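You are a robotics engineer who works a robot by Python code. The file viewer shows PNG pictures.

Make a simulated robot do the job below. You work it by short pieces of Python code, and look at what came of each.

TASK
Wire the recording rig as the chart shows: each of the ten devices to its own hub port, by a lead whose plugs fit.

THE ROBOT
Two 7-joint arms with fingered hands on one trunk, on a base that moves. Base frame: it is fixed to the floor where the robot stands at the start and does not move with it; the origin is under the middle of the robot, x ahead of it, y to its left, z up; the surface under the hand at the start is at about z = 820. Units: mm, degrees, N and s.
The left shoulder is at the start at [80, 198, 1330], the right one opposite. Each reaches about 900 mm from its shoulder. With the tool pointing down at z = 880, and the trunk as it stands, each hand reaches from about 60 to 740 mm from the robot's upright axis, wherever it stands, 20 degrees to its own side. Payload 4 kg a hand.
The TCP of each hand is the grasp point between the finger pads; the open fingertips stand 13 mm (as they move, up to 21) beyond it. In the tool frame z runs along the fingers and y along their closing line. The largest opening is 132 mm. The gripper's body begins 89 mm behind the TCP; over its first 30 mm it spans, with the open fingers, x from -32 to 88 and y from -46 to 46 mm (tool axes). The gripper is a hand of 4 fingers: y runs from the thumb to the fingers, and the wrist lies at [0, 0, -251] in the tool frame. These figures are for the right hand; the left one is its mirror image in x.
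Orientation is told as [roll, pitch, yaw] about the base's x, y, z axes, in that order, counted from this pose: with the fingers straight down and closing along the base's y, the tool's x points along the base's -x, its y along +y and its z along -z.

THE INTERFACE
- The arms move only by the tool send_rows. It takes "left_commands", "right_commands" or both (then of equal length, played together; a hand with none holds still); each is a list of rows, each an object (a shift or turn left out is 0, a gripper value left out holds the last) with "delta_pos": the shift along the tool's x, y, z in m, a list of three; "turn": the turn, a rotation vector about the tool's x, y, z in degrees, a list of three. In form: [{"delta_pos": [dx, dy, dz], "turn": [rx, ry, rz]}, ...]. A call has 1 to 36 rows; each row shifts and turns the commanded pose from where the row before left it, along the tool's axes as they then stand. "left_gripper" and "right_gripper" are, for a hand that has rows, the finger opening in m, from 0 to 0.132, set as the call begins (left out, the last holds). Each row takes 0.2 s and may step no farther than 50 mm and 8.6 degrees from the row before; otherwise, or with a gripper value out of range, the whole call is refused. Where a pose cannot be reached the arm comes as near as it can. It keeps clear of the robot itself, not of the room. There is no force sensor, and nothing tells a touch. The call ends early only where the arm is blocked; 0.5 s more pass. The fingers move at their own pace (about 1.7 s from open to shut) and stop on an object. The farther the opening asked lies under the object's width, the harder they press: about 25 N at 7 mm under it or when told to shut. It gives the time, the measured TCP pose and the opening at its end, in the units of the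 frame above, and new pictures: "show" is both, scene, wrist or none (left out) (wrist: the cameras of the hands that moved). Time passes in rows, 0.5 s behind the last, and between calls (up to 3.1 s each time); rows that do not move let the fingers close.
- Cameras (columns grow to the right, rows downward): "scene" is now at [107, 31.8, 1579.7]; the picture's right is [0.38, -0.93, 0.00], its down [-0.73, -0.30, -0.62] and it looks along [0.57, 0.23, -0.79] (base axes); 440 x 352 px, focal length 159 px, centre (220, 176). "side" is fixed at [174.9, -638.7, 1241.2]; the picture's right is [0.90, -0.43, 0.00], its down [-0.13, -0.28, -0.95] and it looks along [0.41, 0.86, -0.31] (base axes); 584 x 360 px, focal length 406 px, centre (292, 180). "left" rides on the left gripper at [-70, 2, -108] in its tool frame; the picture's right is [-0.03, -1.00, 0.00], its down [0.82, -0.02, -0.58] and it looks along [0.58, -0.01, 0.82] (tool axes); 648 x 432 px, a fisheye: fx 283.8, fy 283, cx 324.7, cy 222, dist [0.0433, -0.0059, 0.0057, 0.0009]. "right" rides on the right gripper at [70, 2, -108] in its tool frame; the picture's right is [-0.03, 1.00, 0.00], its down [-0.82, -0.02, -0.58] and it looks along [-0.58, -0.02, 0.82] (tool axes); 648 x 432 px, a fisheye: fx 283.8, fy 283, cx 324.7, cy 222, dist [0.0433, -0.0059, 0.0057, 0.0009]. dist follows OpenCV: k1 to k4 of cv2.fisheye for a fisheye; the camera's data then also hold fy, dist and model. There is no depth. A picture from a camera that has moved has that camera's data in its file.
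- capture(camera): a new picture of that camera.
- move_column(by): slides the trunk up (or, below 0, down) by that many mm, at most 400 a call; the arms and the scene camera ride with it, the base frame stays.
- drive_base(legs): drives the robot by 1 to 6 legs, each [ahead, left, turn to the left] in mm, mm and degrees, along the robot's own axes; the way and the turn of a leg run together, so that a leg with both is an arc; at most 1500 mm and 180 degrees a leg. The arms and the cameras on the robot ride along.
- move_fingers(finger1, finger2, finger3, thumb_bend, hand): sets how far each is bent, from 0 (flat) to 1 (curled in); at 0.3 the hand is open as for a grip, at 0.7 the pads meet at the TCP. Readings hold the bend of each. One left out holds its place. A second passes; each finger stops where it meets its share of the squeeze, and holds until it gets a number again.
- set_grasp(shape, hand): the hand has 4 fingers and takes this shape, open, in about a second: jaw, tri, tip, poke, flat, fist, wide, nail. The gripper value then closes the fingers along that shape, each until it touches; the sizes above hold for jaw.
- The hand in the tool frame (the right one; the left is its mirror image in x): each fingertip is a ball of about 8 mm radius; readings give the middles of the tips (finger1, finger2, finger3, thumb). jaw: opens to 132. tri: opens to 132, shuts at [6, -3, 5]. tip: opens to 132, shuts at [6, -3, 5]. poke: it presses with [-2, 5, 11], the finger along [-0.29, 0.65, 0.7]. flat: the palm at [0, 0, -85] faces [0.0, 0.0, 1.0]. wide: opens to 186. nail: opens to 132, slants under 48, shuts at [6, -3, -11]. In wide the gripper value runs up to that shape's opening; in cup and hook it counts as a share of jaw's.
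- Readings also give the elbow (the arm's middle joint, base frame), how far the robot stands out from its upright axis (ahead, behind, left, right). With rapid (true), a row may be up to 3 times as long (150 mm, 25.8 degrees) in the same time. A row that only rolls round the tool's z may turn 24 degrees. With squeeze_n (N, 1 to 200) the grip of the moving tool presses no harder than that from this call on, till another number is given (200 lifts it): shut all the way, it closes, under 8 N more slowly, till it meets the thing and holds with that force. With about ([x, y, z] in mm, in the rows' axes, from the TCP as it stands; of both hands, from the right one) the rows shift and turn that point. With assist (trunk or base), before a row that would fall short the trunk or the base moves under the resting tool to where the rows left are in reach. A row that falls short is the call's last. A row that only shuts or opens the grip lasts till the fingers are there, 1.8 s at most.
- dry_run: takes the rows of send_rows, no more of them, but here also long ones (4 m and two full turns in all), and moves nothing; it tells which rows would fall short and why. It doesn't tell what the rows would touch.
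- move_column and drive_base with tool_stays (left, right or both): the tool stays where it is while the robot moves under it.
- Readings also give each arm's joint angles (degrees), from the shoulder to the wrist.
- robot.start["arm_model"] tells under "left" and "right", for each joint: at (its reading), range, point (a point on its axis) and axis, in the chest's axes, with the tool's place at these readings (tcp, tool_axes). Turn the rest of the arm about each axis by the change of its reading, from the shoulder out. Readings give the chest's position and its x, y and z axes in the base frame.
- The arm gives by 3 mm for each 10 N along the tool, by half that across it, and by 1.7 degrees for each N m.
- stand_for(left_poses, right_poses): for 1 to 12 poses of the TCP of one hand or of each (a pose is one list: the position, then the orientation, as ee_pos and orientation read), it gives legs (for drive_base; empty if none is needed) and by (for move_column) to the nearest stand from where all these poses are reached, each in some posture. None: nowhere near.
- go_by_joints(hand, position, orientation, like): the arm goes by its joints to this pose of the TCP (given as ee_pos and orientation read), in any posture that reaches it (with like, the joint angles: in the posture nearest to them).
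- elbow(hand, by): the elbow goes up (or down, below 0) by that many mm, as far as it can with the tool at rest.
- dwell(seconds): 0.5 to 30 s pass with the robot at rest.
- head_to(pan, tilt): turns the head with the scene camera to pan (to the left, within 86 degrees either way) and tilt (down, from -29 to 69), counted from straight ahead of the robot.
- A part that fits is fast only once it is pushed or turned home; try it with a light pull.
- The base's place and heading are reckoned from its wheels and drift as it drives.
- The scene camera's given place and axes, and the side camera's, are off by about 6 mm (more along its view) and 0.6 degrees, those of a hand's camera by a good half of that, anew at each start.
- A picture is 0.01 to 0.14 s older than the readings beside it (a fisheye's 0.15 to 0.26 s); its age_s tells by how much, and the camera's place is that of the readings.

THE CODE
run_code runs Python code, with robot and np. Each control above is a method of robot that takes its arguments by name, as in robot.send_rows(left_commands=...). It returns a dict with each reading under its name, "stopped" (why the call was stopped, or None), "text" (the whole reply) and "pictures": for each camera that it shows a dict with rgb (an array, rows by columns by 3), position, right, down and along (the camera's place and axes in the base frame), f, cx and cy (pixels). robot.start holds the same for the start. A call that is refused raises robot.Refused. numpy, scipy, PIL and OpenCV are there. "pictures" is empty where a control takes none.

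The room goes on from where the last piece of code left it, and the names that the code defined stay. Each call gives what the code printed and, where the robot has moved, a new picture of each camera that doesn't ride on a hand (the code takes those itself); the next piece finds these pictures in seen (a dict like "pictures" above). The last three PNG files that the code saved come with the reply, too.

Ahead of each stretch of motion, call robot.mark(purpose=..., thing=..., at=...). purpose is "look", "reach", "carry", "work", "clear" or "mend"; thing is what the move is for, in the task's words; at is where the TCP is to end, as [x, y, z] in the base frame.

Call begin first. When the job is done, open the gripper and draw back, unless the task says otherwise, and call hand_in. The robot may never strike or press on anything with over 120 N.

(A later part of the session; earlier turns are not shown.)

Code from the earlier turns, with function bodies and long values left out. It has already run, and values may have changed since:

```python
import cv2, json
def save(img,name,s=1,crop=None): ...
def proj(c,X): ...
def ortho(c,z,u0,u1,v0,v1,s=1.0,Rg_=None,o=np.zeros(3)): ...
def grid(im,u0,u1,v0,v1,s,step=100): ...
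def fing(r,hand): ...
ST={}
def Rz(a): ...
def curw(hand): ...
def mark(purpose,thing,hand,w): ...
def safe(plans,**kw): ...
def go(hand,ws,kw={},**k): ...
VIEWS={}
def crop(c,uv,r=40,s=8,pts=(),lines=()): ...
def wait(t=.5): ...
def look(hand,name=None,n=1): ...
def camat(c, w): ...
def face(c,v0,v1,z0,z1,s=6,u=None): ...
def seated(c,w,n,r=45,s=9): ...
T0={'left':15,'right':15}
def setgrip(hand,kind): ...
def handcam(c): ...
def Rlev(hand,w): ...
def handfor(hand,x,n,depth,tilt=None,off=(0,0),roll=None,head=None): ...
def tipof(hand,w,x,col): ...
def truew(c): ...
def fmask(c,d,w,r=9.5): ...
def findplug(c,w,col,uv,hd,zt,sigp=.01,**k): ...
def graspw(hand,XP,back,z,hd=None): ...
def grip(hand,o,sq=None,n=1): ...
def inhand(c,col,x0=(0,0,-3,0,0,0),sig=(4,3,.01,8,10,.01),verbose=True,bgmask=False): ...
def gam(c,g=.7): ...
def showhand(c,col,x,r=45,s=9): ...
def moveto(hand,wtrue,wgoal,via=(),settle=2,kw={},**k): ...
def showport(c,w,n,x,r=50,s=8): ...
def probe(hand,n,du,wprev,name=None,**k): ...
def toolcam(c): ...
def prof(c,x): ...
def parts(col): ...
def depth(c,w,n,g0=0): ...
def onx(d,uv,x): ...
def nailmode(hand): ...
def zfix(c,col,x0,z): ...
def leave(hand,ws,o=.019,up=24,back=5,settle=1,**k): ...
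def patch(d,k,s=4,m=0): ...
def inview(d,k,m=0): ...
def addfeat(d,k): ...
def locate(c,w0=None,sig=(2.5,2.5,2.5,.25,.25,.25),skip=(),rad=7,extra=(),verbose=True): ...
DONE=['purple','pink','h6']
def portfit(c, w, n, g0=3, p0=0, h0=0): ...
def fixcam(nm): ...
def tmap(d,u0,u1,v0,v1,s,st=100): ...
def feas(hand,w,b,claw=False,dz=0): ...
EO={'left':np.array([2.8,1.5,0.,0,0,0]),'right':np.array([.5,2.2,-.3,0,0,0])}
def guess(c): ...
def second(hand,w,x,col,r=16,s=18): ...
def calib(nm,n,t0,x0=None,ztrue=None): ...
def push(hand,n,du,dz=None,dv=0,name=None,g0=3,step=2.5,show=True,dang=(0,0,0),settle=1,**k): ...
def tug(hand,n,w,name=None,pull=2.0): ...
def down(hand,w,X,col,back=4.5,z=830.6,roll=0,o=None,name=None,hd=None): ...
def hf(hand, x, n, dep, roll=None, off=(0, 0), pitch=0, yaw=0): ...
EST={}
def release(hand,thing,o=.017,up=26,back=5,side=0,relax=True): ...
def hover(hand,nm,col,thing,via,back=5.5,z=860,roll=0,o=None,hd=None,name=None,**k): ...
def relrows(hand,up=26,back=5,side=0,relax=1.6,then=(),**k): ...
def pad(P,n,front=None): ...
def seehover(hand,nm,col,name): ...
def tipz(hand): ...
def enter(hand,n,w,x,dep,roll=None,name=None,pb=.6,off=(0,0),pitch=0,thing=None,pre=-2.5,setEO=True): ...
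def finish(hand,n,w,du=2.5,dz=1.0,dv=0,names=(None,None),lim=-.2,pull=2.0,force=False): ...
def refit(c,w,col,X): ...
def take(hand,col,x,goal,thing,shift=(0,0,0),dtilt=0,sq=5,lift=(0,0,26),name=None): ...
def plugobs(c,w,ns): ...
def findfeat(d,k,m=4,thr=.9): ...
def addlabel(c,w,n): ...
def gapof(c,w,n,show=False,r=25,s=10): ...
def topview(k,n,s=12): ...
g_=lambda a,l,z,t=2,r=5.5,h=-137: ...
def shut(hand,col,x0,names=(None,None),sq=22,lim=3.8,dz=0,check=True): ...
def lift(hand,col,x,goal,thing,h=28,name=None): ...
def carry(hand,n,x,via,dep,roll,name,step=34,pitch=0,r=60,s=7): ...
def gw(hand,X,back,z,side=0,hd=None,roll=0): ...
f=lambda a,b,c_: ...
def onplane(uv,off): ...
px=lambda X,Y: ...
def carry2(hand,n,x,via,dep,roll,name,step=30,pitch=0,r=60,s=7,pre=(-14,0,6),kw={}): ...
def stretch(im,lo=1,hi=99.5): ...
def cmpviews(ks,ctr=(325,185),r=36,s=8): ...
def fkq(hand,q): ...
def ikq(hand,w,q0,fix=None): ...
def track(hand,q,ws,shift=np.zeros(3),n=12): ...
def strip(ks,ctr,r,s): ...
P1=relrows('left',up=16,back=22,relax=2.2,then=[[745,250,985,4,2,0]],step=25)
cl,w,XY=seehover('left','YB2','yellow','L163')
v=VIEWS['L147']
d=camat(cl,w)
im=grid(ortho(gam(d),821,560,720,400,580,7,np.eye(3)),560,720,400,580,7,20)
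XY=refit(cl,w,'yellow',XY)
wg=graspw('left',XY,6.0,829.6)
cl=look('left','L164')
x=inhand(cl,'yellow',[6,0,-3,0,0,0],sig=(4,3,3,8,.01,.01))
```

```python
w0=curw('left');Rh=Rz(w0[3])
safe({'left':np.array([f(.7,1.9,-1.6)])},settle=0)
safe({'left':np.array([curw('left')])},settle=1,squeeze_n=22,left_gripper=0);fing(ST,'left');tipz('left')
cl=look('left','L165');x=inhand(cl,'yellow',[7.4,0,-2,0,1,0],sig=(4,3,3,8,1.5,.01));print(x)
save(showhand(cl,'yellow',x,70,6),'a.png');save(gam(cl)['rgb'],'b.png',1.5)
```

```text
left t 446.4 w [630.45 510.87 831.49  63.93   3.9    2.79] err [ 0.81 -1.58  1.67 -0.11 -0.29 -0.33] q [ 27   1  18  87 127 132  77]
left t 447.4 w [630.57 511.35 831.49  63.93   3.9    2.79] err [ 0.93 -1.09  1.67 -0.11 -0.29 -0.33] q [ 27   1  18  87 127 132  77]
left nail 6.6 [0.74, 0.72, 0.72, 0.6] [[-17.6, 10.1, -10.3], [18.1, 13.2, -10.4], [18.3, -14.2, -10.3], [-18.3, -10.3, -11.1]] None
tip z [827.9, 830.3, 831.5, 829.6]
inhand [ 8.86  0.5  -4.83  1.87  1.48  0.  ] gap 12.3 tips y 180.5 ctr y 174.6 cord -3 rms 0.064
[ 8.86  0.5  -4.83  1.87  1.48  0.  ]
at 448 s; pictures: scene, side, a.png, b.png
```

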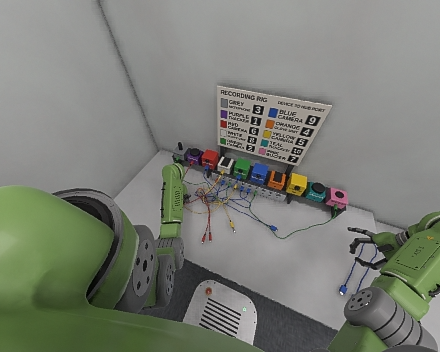

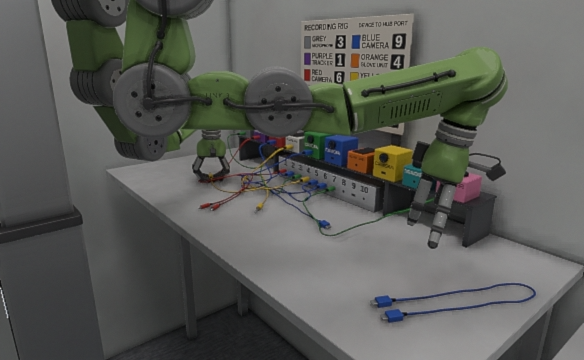

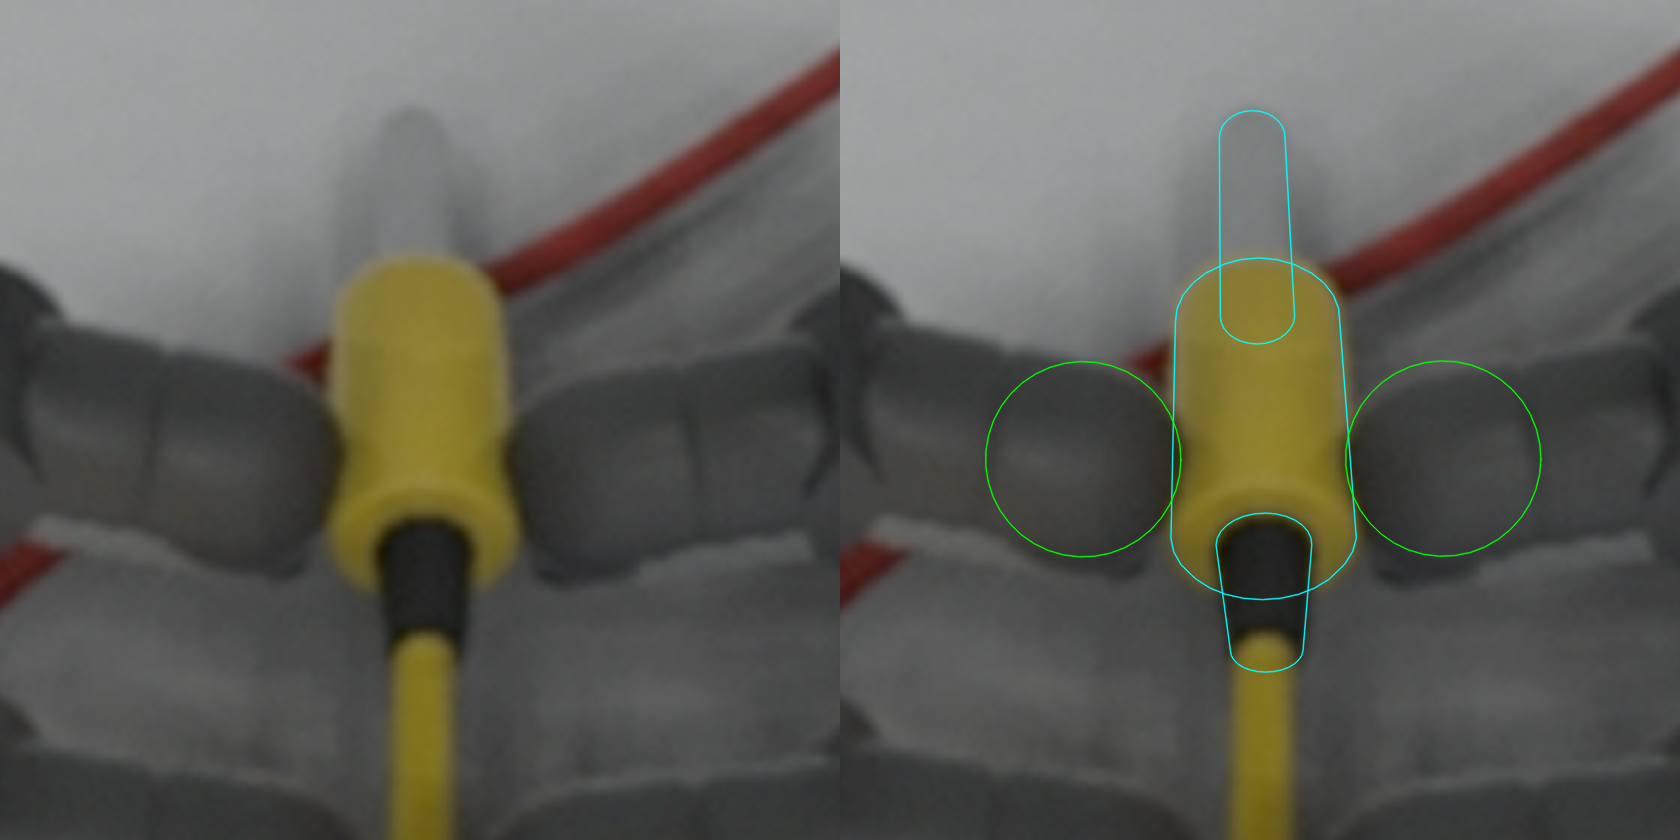

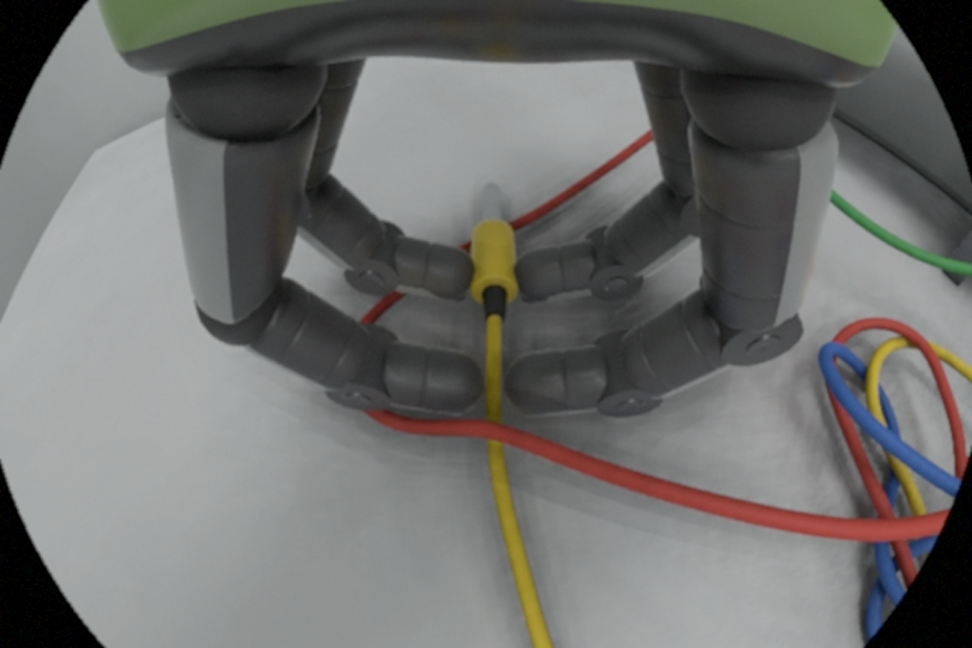

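```python
cl,x=lift('left','yellow',x,'h8','yellow lead plug to hub port 8',h=26,name='L166');print(x)
save(gam(cl)['rgb'],'b.png',1.5)
```

```text
left t 448.8 w [628.49 510.34 854.65  64.04   3.81   2.99] err [-1.16 -2.11 -1.17 -0.   -0.39 -0.13] q [ 27   0  22  88 122 139  72]
inhand [ 8.57  0.46 -2.83  1.33  0.7  -0.  ] gap 9.3 tips y 176.4 ctr y 171.9 cord 10 rms 0.112
left nail 1.8 [0.76, 0.73, 0.73, 0.85] [[-18.6, 6.1, -11.8], [18.4, 10.0, -12.0], [17.8, -12.1, -12.0], [-18.1, -6.9, -11.0]] None
[ 8.57  0.46 -2.83  1.33  0.7  -0.  ]
at 449 s; pictures: scene, side, a.png, b.png
```

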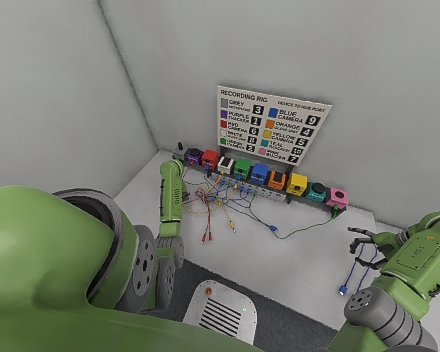

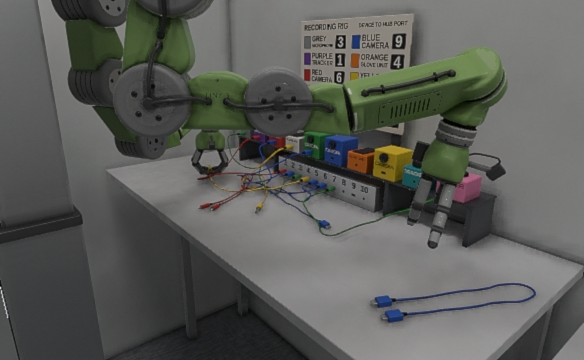

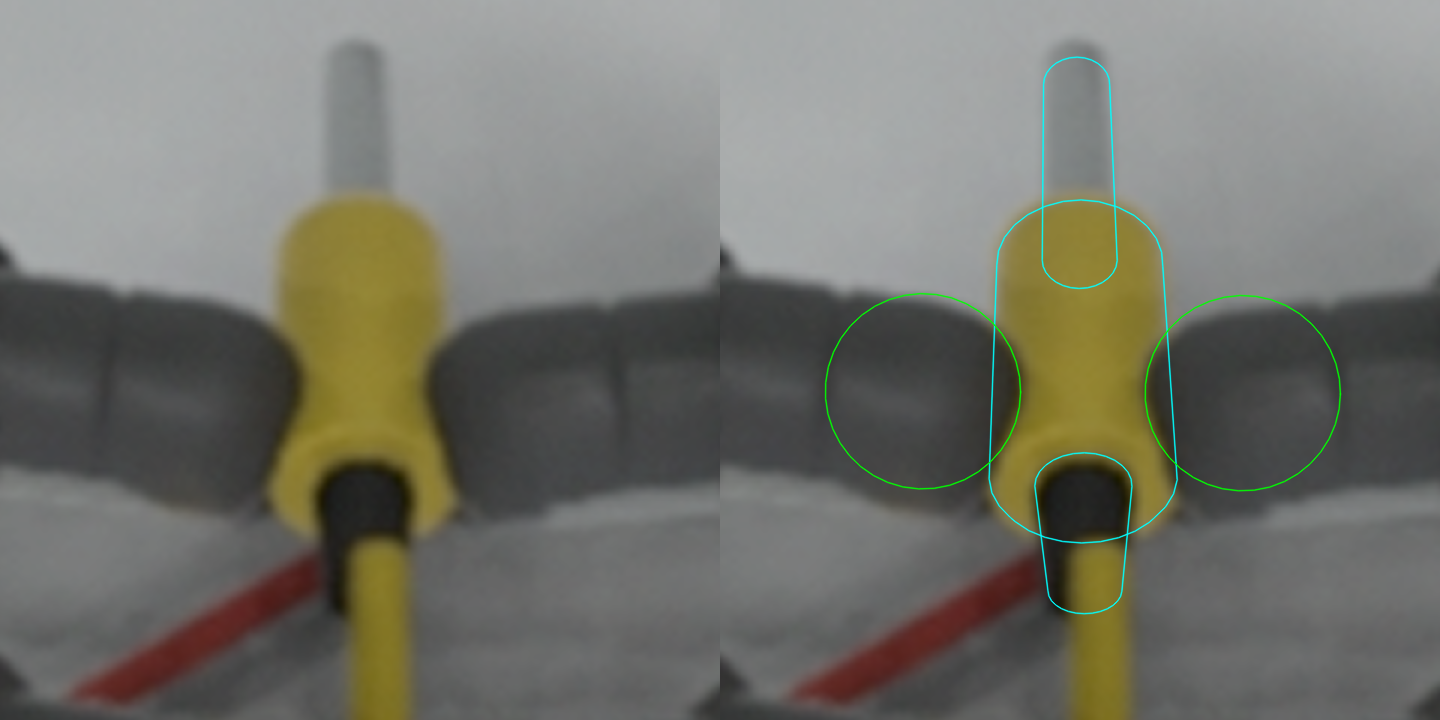

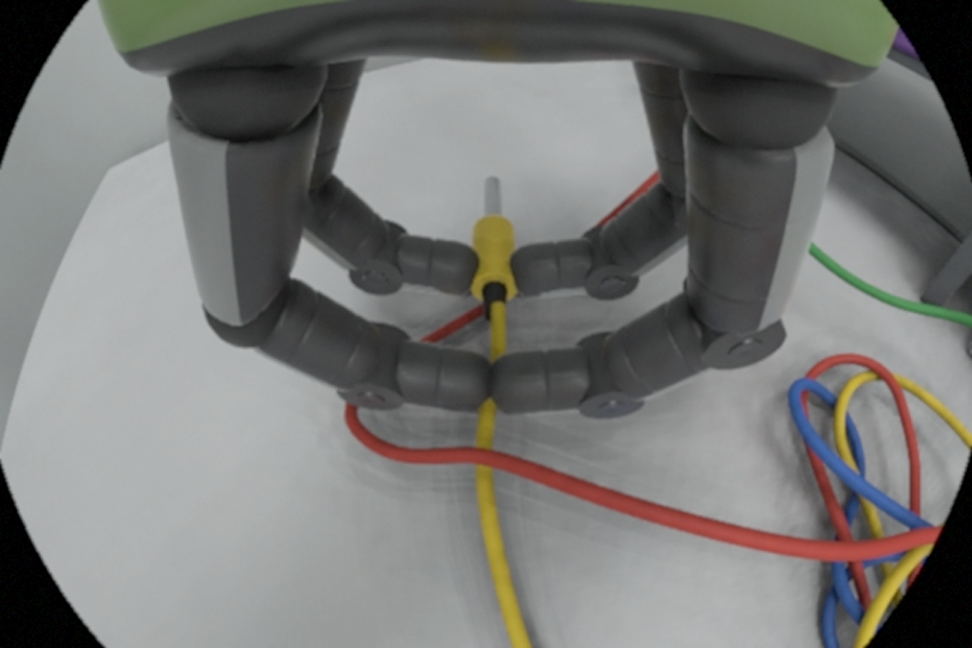

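```python
go('left',[[617,470,900,48,4,3],[622,360,922,20,4,4],[655,245,920,4,4,6]],step=24,kw=dict(settle=0,left_gripper=0,squeeze_n=200));fing(ST,'left')
cl=look('left','L167');w=locate(cl,guess(cl));x1=inhand(cl,'yellow',x,sig=(4,3,2,8,5,.01))
save(gam(cl)['rgb'],'b.png',2);save(tmap(fixcam('scene'),420,850,-100,650,2),'c.png')
```

```text
left t 452.1 w [657.93 243.92 920.88   3.83   3.72   5.99] err [ 2.93 -1.08  0.88 -0.17 -0.28 -0.01] q [-13 -15  45  88 104 157  35]
left nail 1.1 [0.76, 0.74, 0.73, 0.85] [[-18.2, 5.3, -11.0], [18.4, 10.0, -12.0], [17.8, -12.1, -12.0], [-18.1, -6.9, -11.0]] None
loc [661.94 248.48 919.88   3.77   3.89   6.1 ] +- [0.98 0.49 0.85] vs read [2.32 0.97 0.43] d1:0.1 d2:0.0 d3:0.0 d4:0.0 tgreyR:0.1
inhand [11.38  0.28 -4.74  0.25  6.27 -0.  ] gap 9.3 tips y 176.5 ctr y 170.9 cord 3 rms 0.113
at 452 s; pictures: scene, side, b.png, c.png
```

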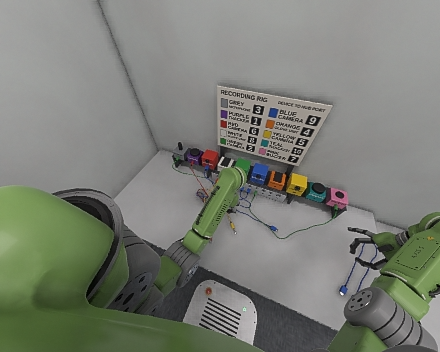

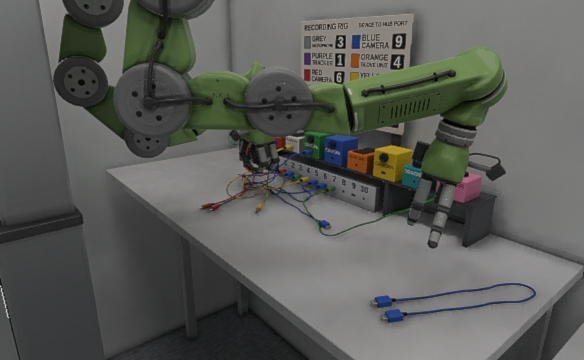

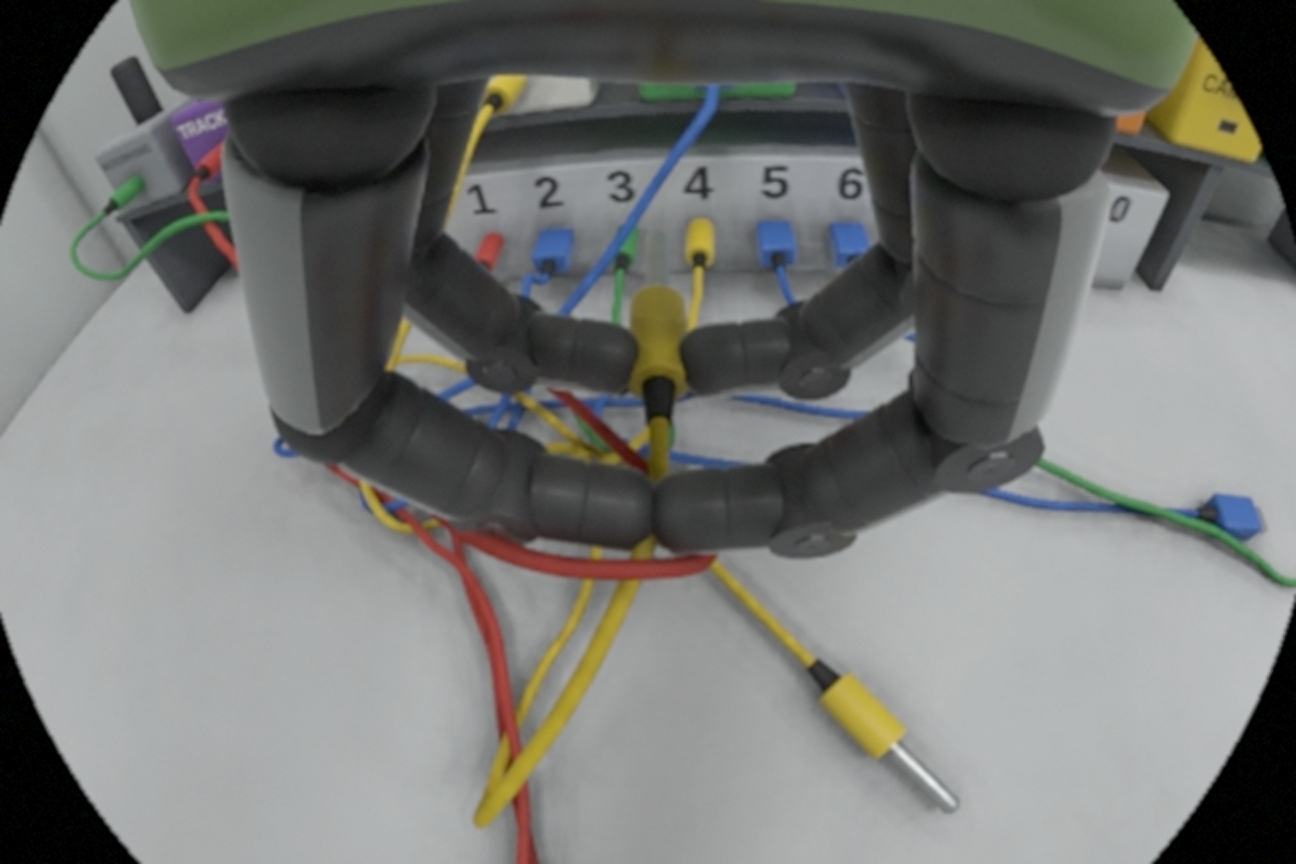

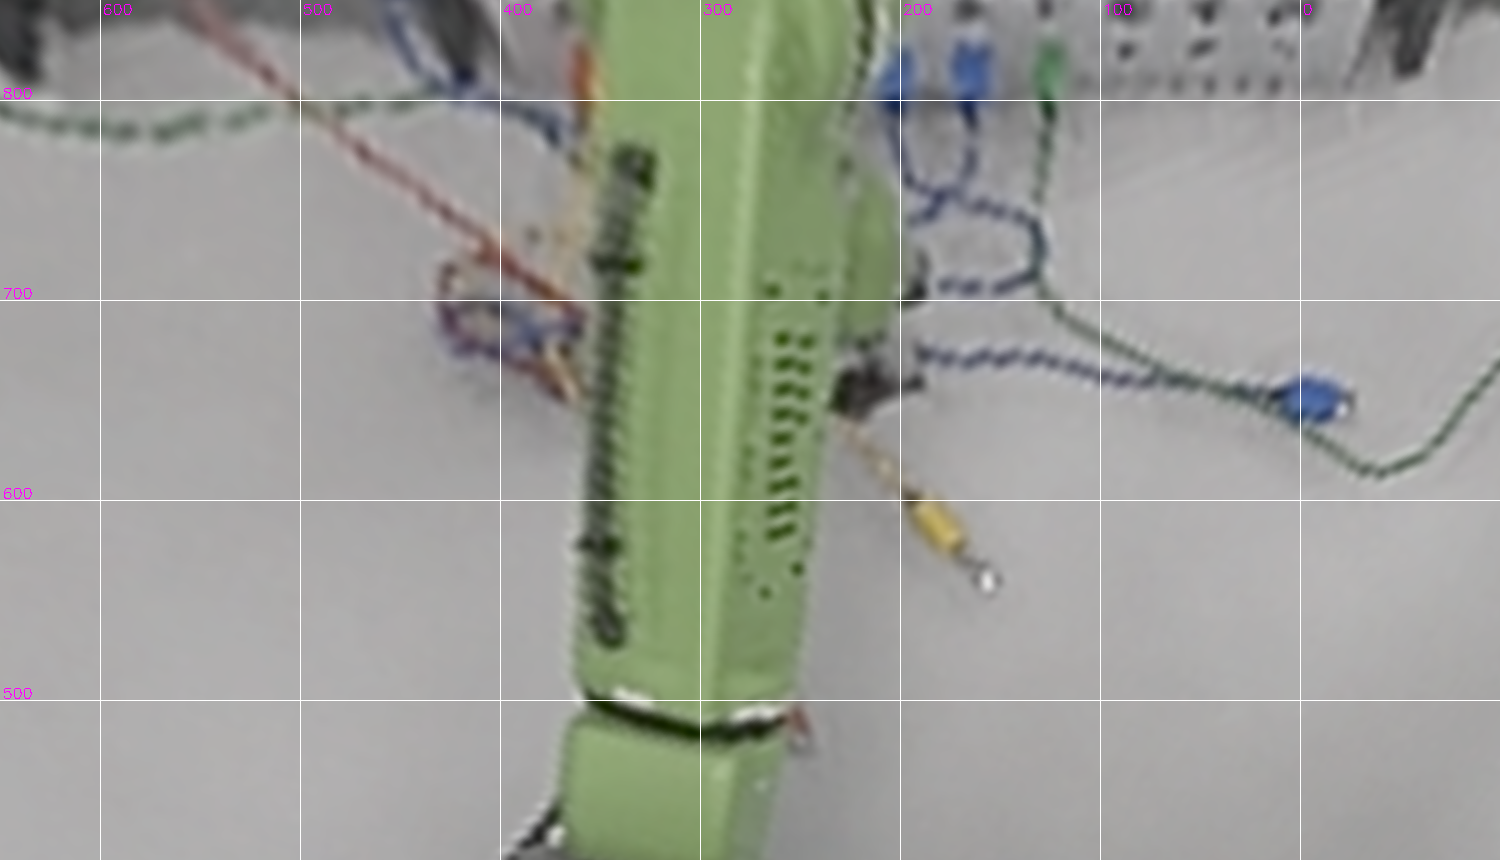

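```python
sd=fixcam('side');save(crop(gam(sd),(255,170),60,10),'a.png')
cr=look('right','R92');save(gam(cr)['rgb'],'b.png',2)
save(crop(gam(cl),(300,270),150,4),'c.png')
```

```text
at 452 s; pictures: a.png, b.png, c.png
```

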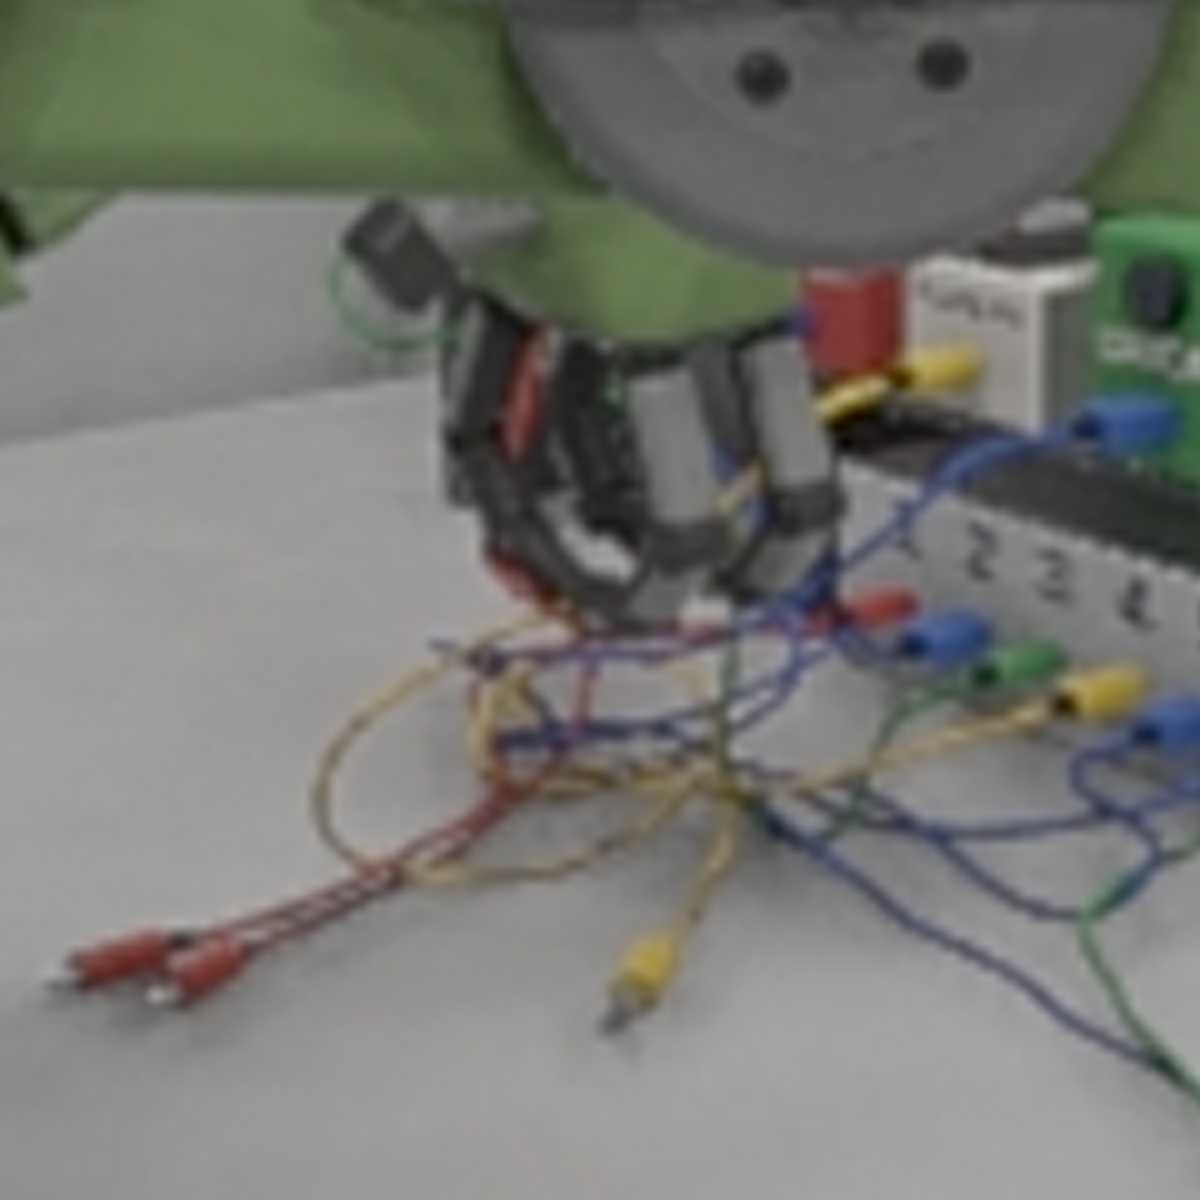

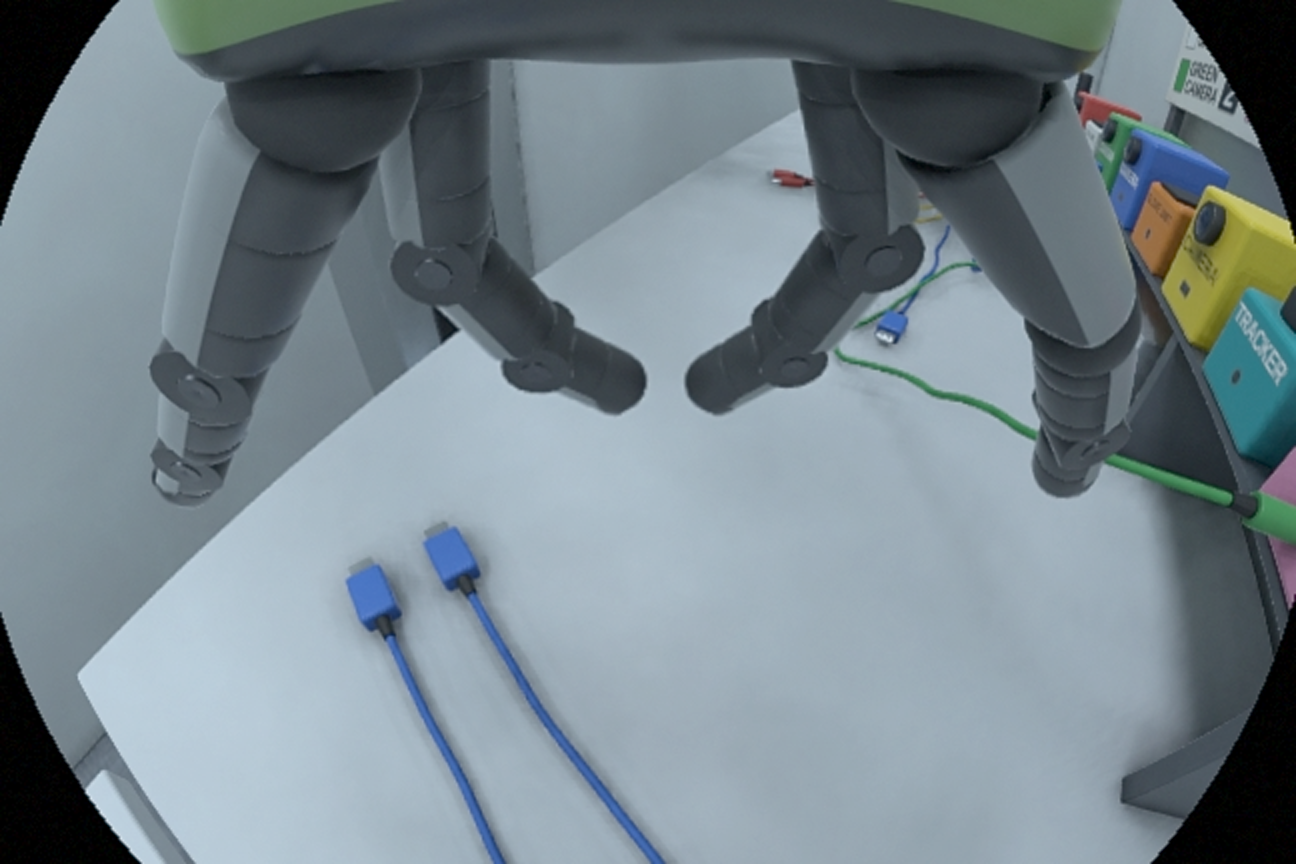

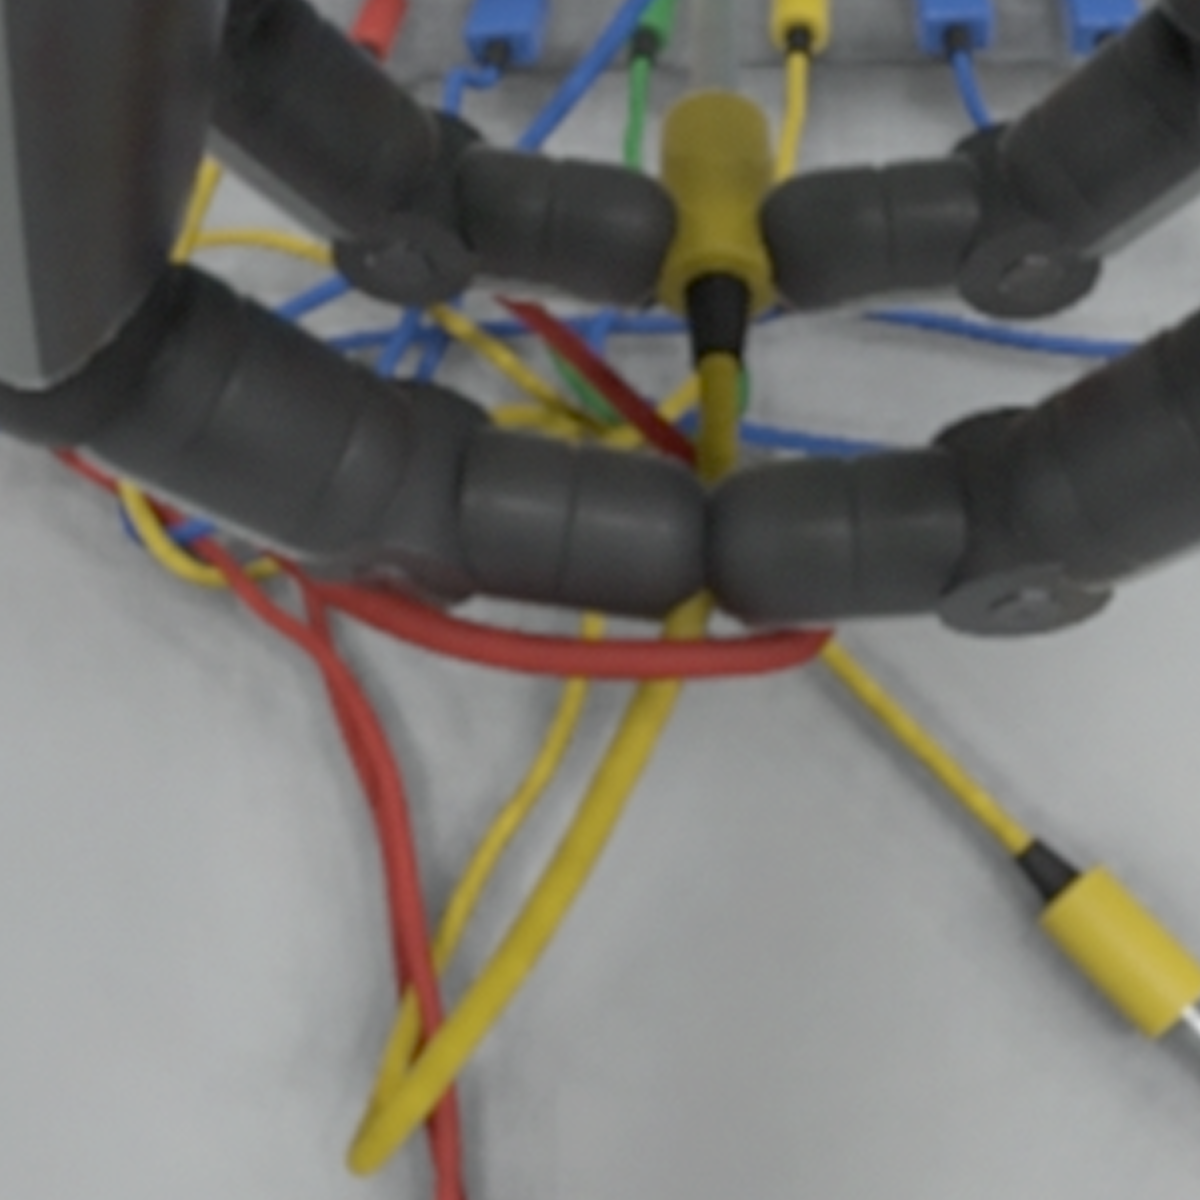

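```python
go('left',[[652,226,920,-30,4,4],[630,206,918,-68,4,2],[622,185,916,-88,4,0],[632,140,910,-86,4,0]],step=16,ang=7.5,kw=dict(settle=1));fing(ST,'left')
cl=look('left','L168');w=locate(cl,guess(cl));x1=inhand(cl,'yellow',x,sig=(4,3,2,8,5,.01))
save(gam(cl)['rgb'],'b.png',2);save(tmap(fixcam('scene'),420,850,-100,650,2),'c.png');save(crop(gam(fixcam('side')),(265,170),70,8),'a.png')
```

```text
left t 456.2 w [633.75 138.57 910.02 -85.97   4.3   -0.1 ] err [ 1.75 -1.43  0.02  0.03  0.3  -0.1 ] q [-19 -16  53  76 127 144 -33]
left nail 0.5 [0.76, 0.74, 0.73, 0.85] [[-17.6, 6.5, -11.1], [18.4, 10.0, -12.0], [17.8, -12.1, -12.0], [-18.1, -6.9, -11.0]] None
loc [635.69 139.88 910.07 -86.09   4.06  -0.04] +- [0.42 0.53 0.56] vs read [-0.36 -1.82  0.97] h8:0.0 orange:0.1 blue:0.1 d6:0.0 d7:0.2 d8:0.1
inhand [11.19  0.54 -4.59  1.32  7.23  0.  ] gap 9.2 tips y 176.4 ctr y 170.9 cord 21 rms 0.084
at 456 s; pictures: scene, side, b.png, c.png, a.png
```

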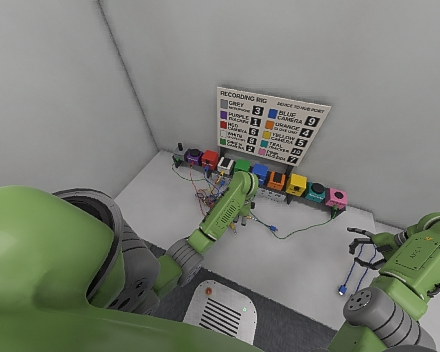

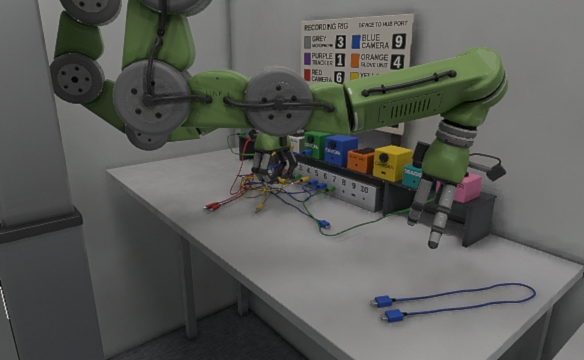

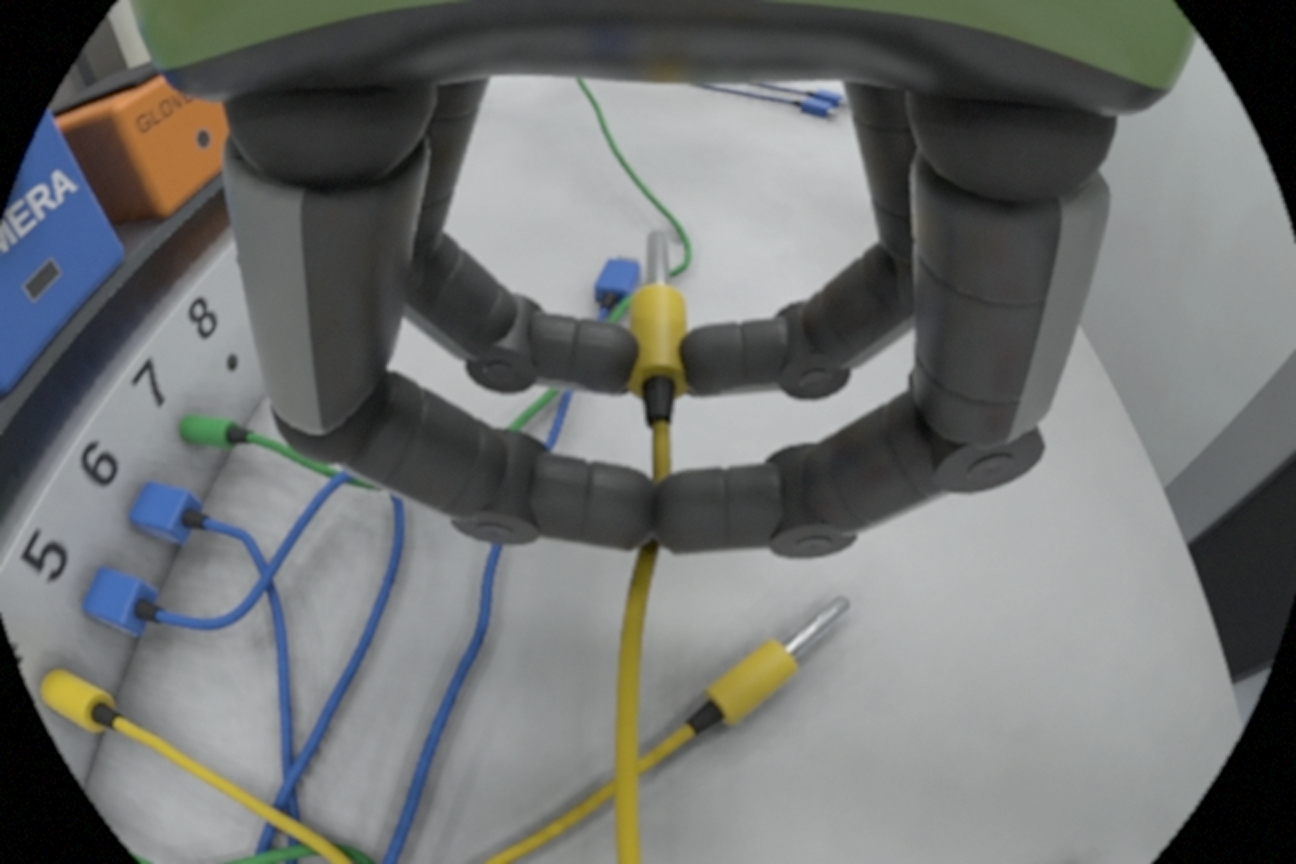

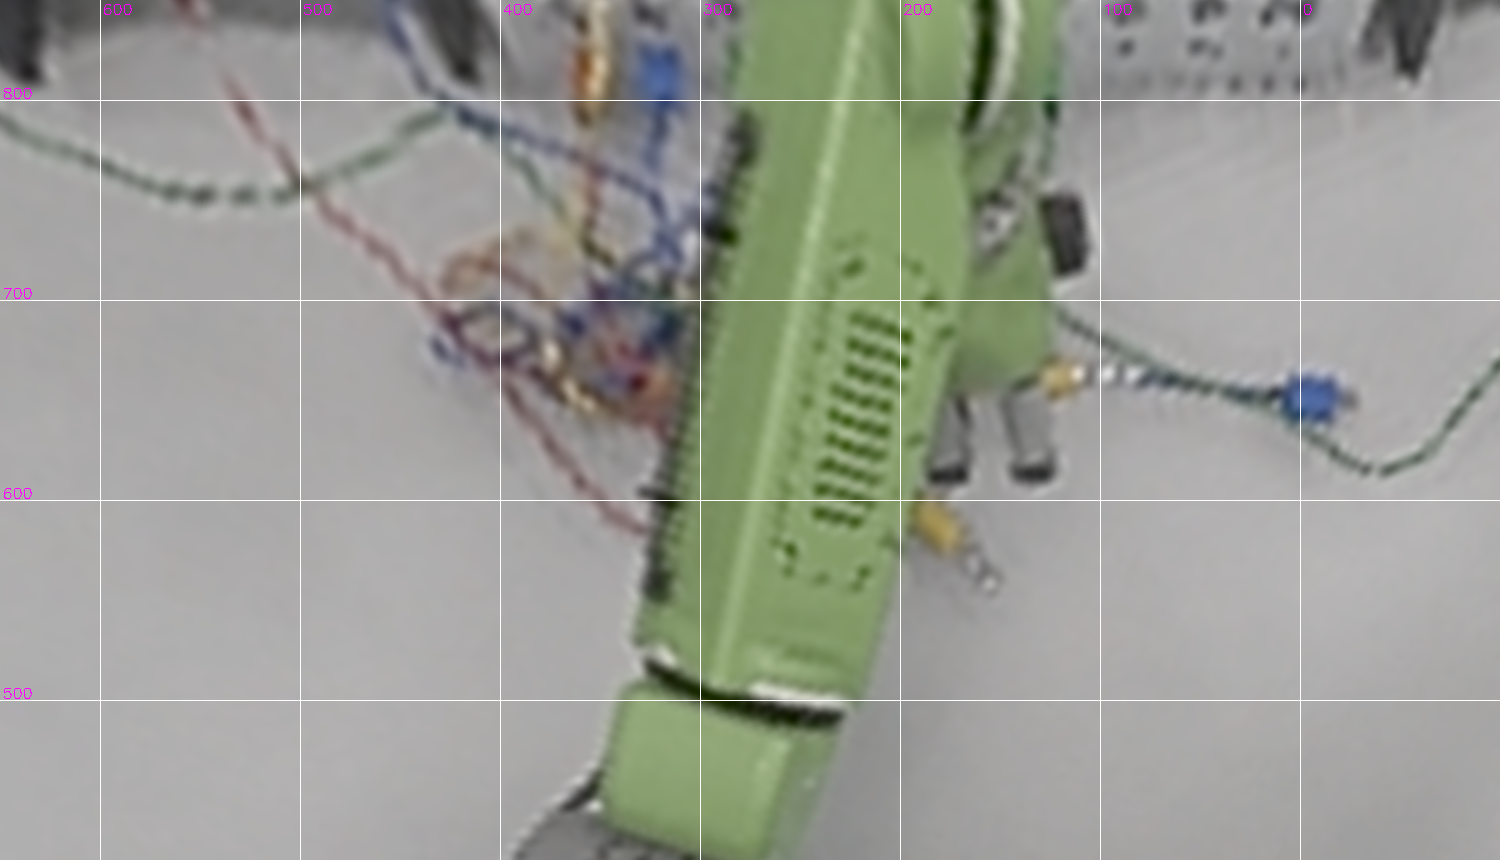

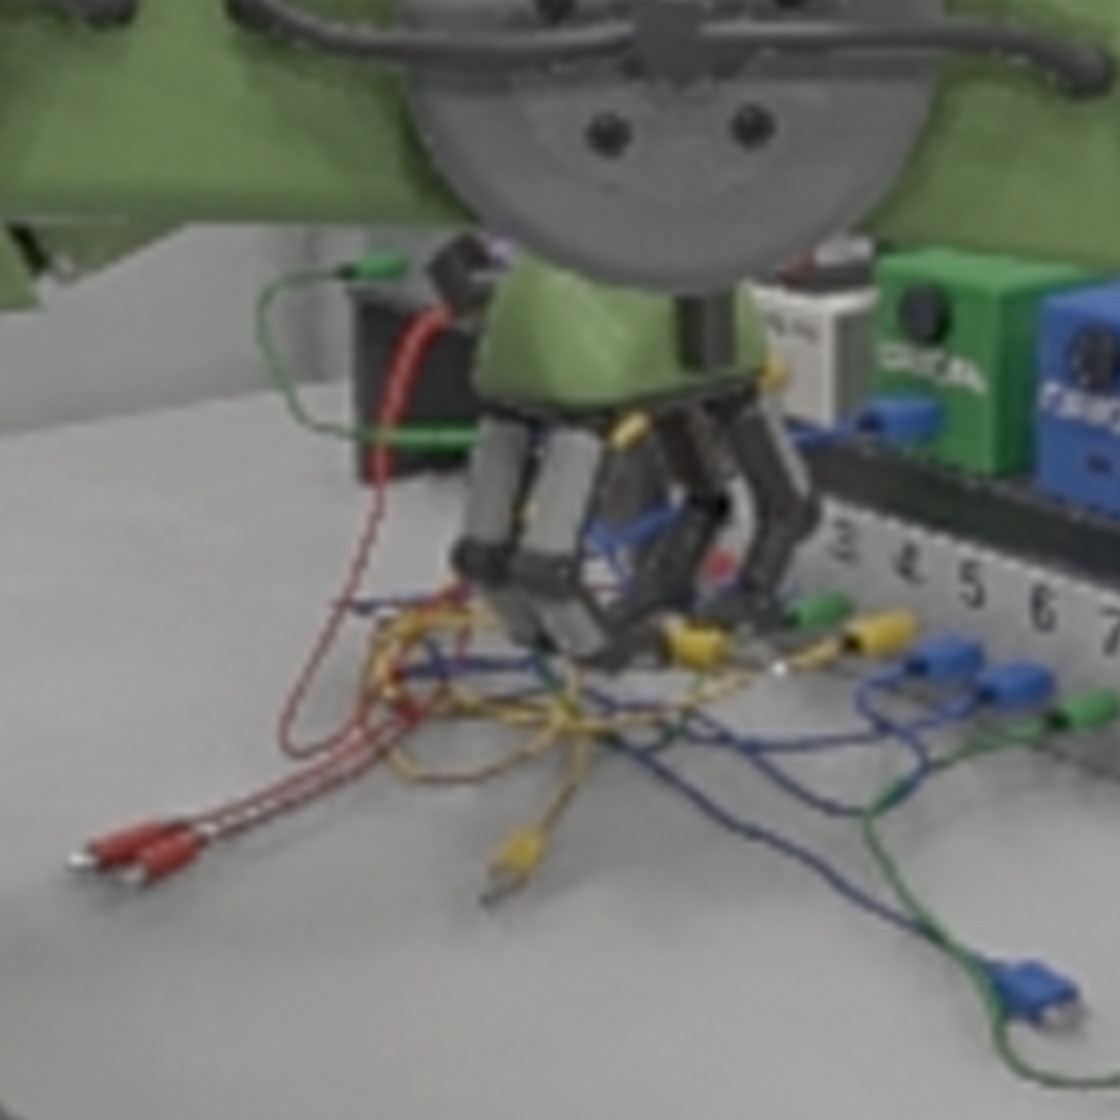

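```python
xa=np.array([9.0,.5,-2.6,1.0,6.5,0]);EO['left'][:3]=[3.2,2.2,-.8]
cl,w,x=carry2('left','h8',xa,[[664,104,900,-52,2,3],[722,92,878,-10,-1,10]],-11,12,'L169',step=20,pre=(-13,0,5),r=70,s=6)
```

```text
goal [768.06  92.68 854.21  -1.02  -2.71  12.  ] (np.float64(601.1619743472303), np.float64(-27.526912776132104), np.float64(75.51114276473623))
left t 459.4 w [765.1   88.06 856.17  -1.19  -2.55  11.89] err [ 0.24 -2.42  1.15 -0.17  0.16 -0.11] q [-28  34  10  50 124 129  69]
left nail 0.5 [0.76, 0.74, 0.73, 0.85] [[-17.6, 6.5, -11.1], [18.4, 10.0, -12.0], [17.8, -12.1, -12.0], [-18.1, -6.9, -11.0]] None
loc [767.91  91.91 855.27  -1.41  -2.66  11.93] +- [0.38 0.13 0.35] vs read [-0.34  0.21  0.64] h8:0.0 h9:0.1 d1:0.1 d2:0.1 d3:0.1 d8:0.2
inhand [ 9.82  0.5  -3.72  0.74  5.8   0.  ] gap 9.0 tips y 176.7 ctr y 171.5 cord 2 rms 0.062
tip [-10.46  -0.98  -0.61]
at 459 s; pictures: scene, side, a.png, b.png
```

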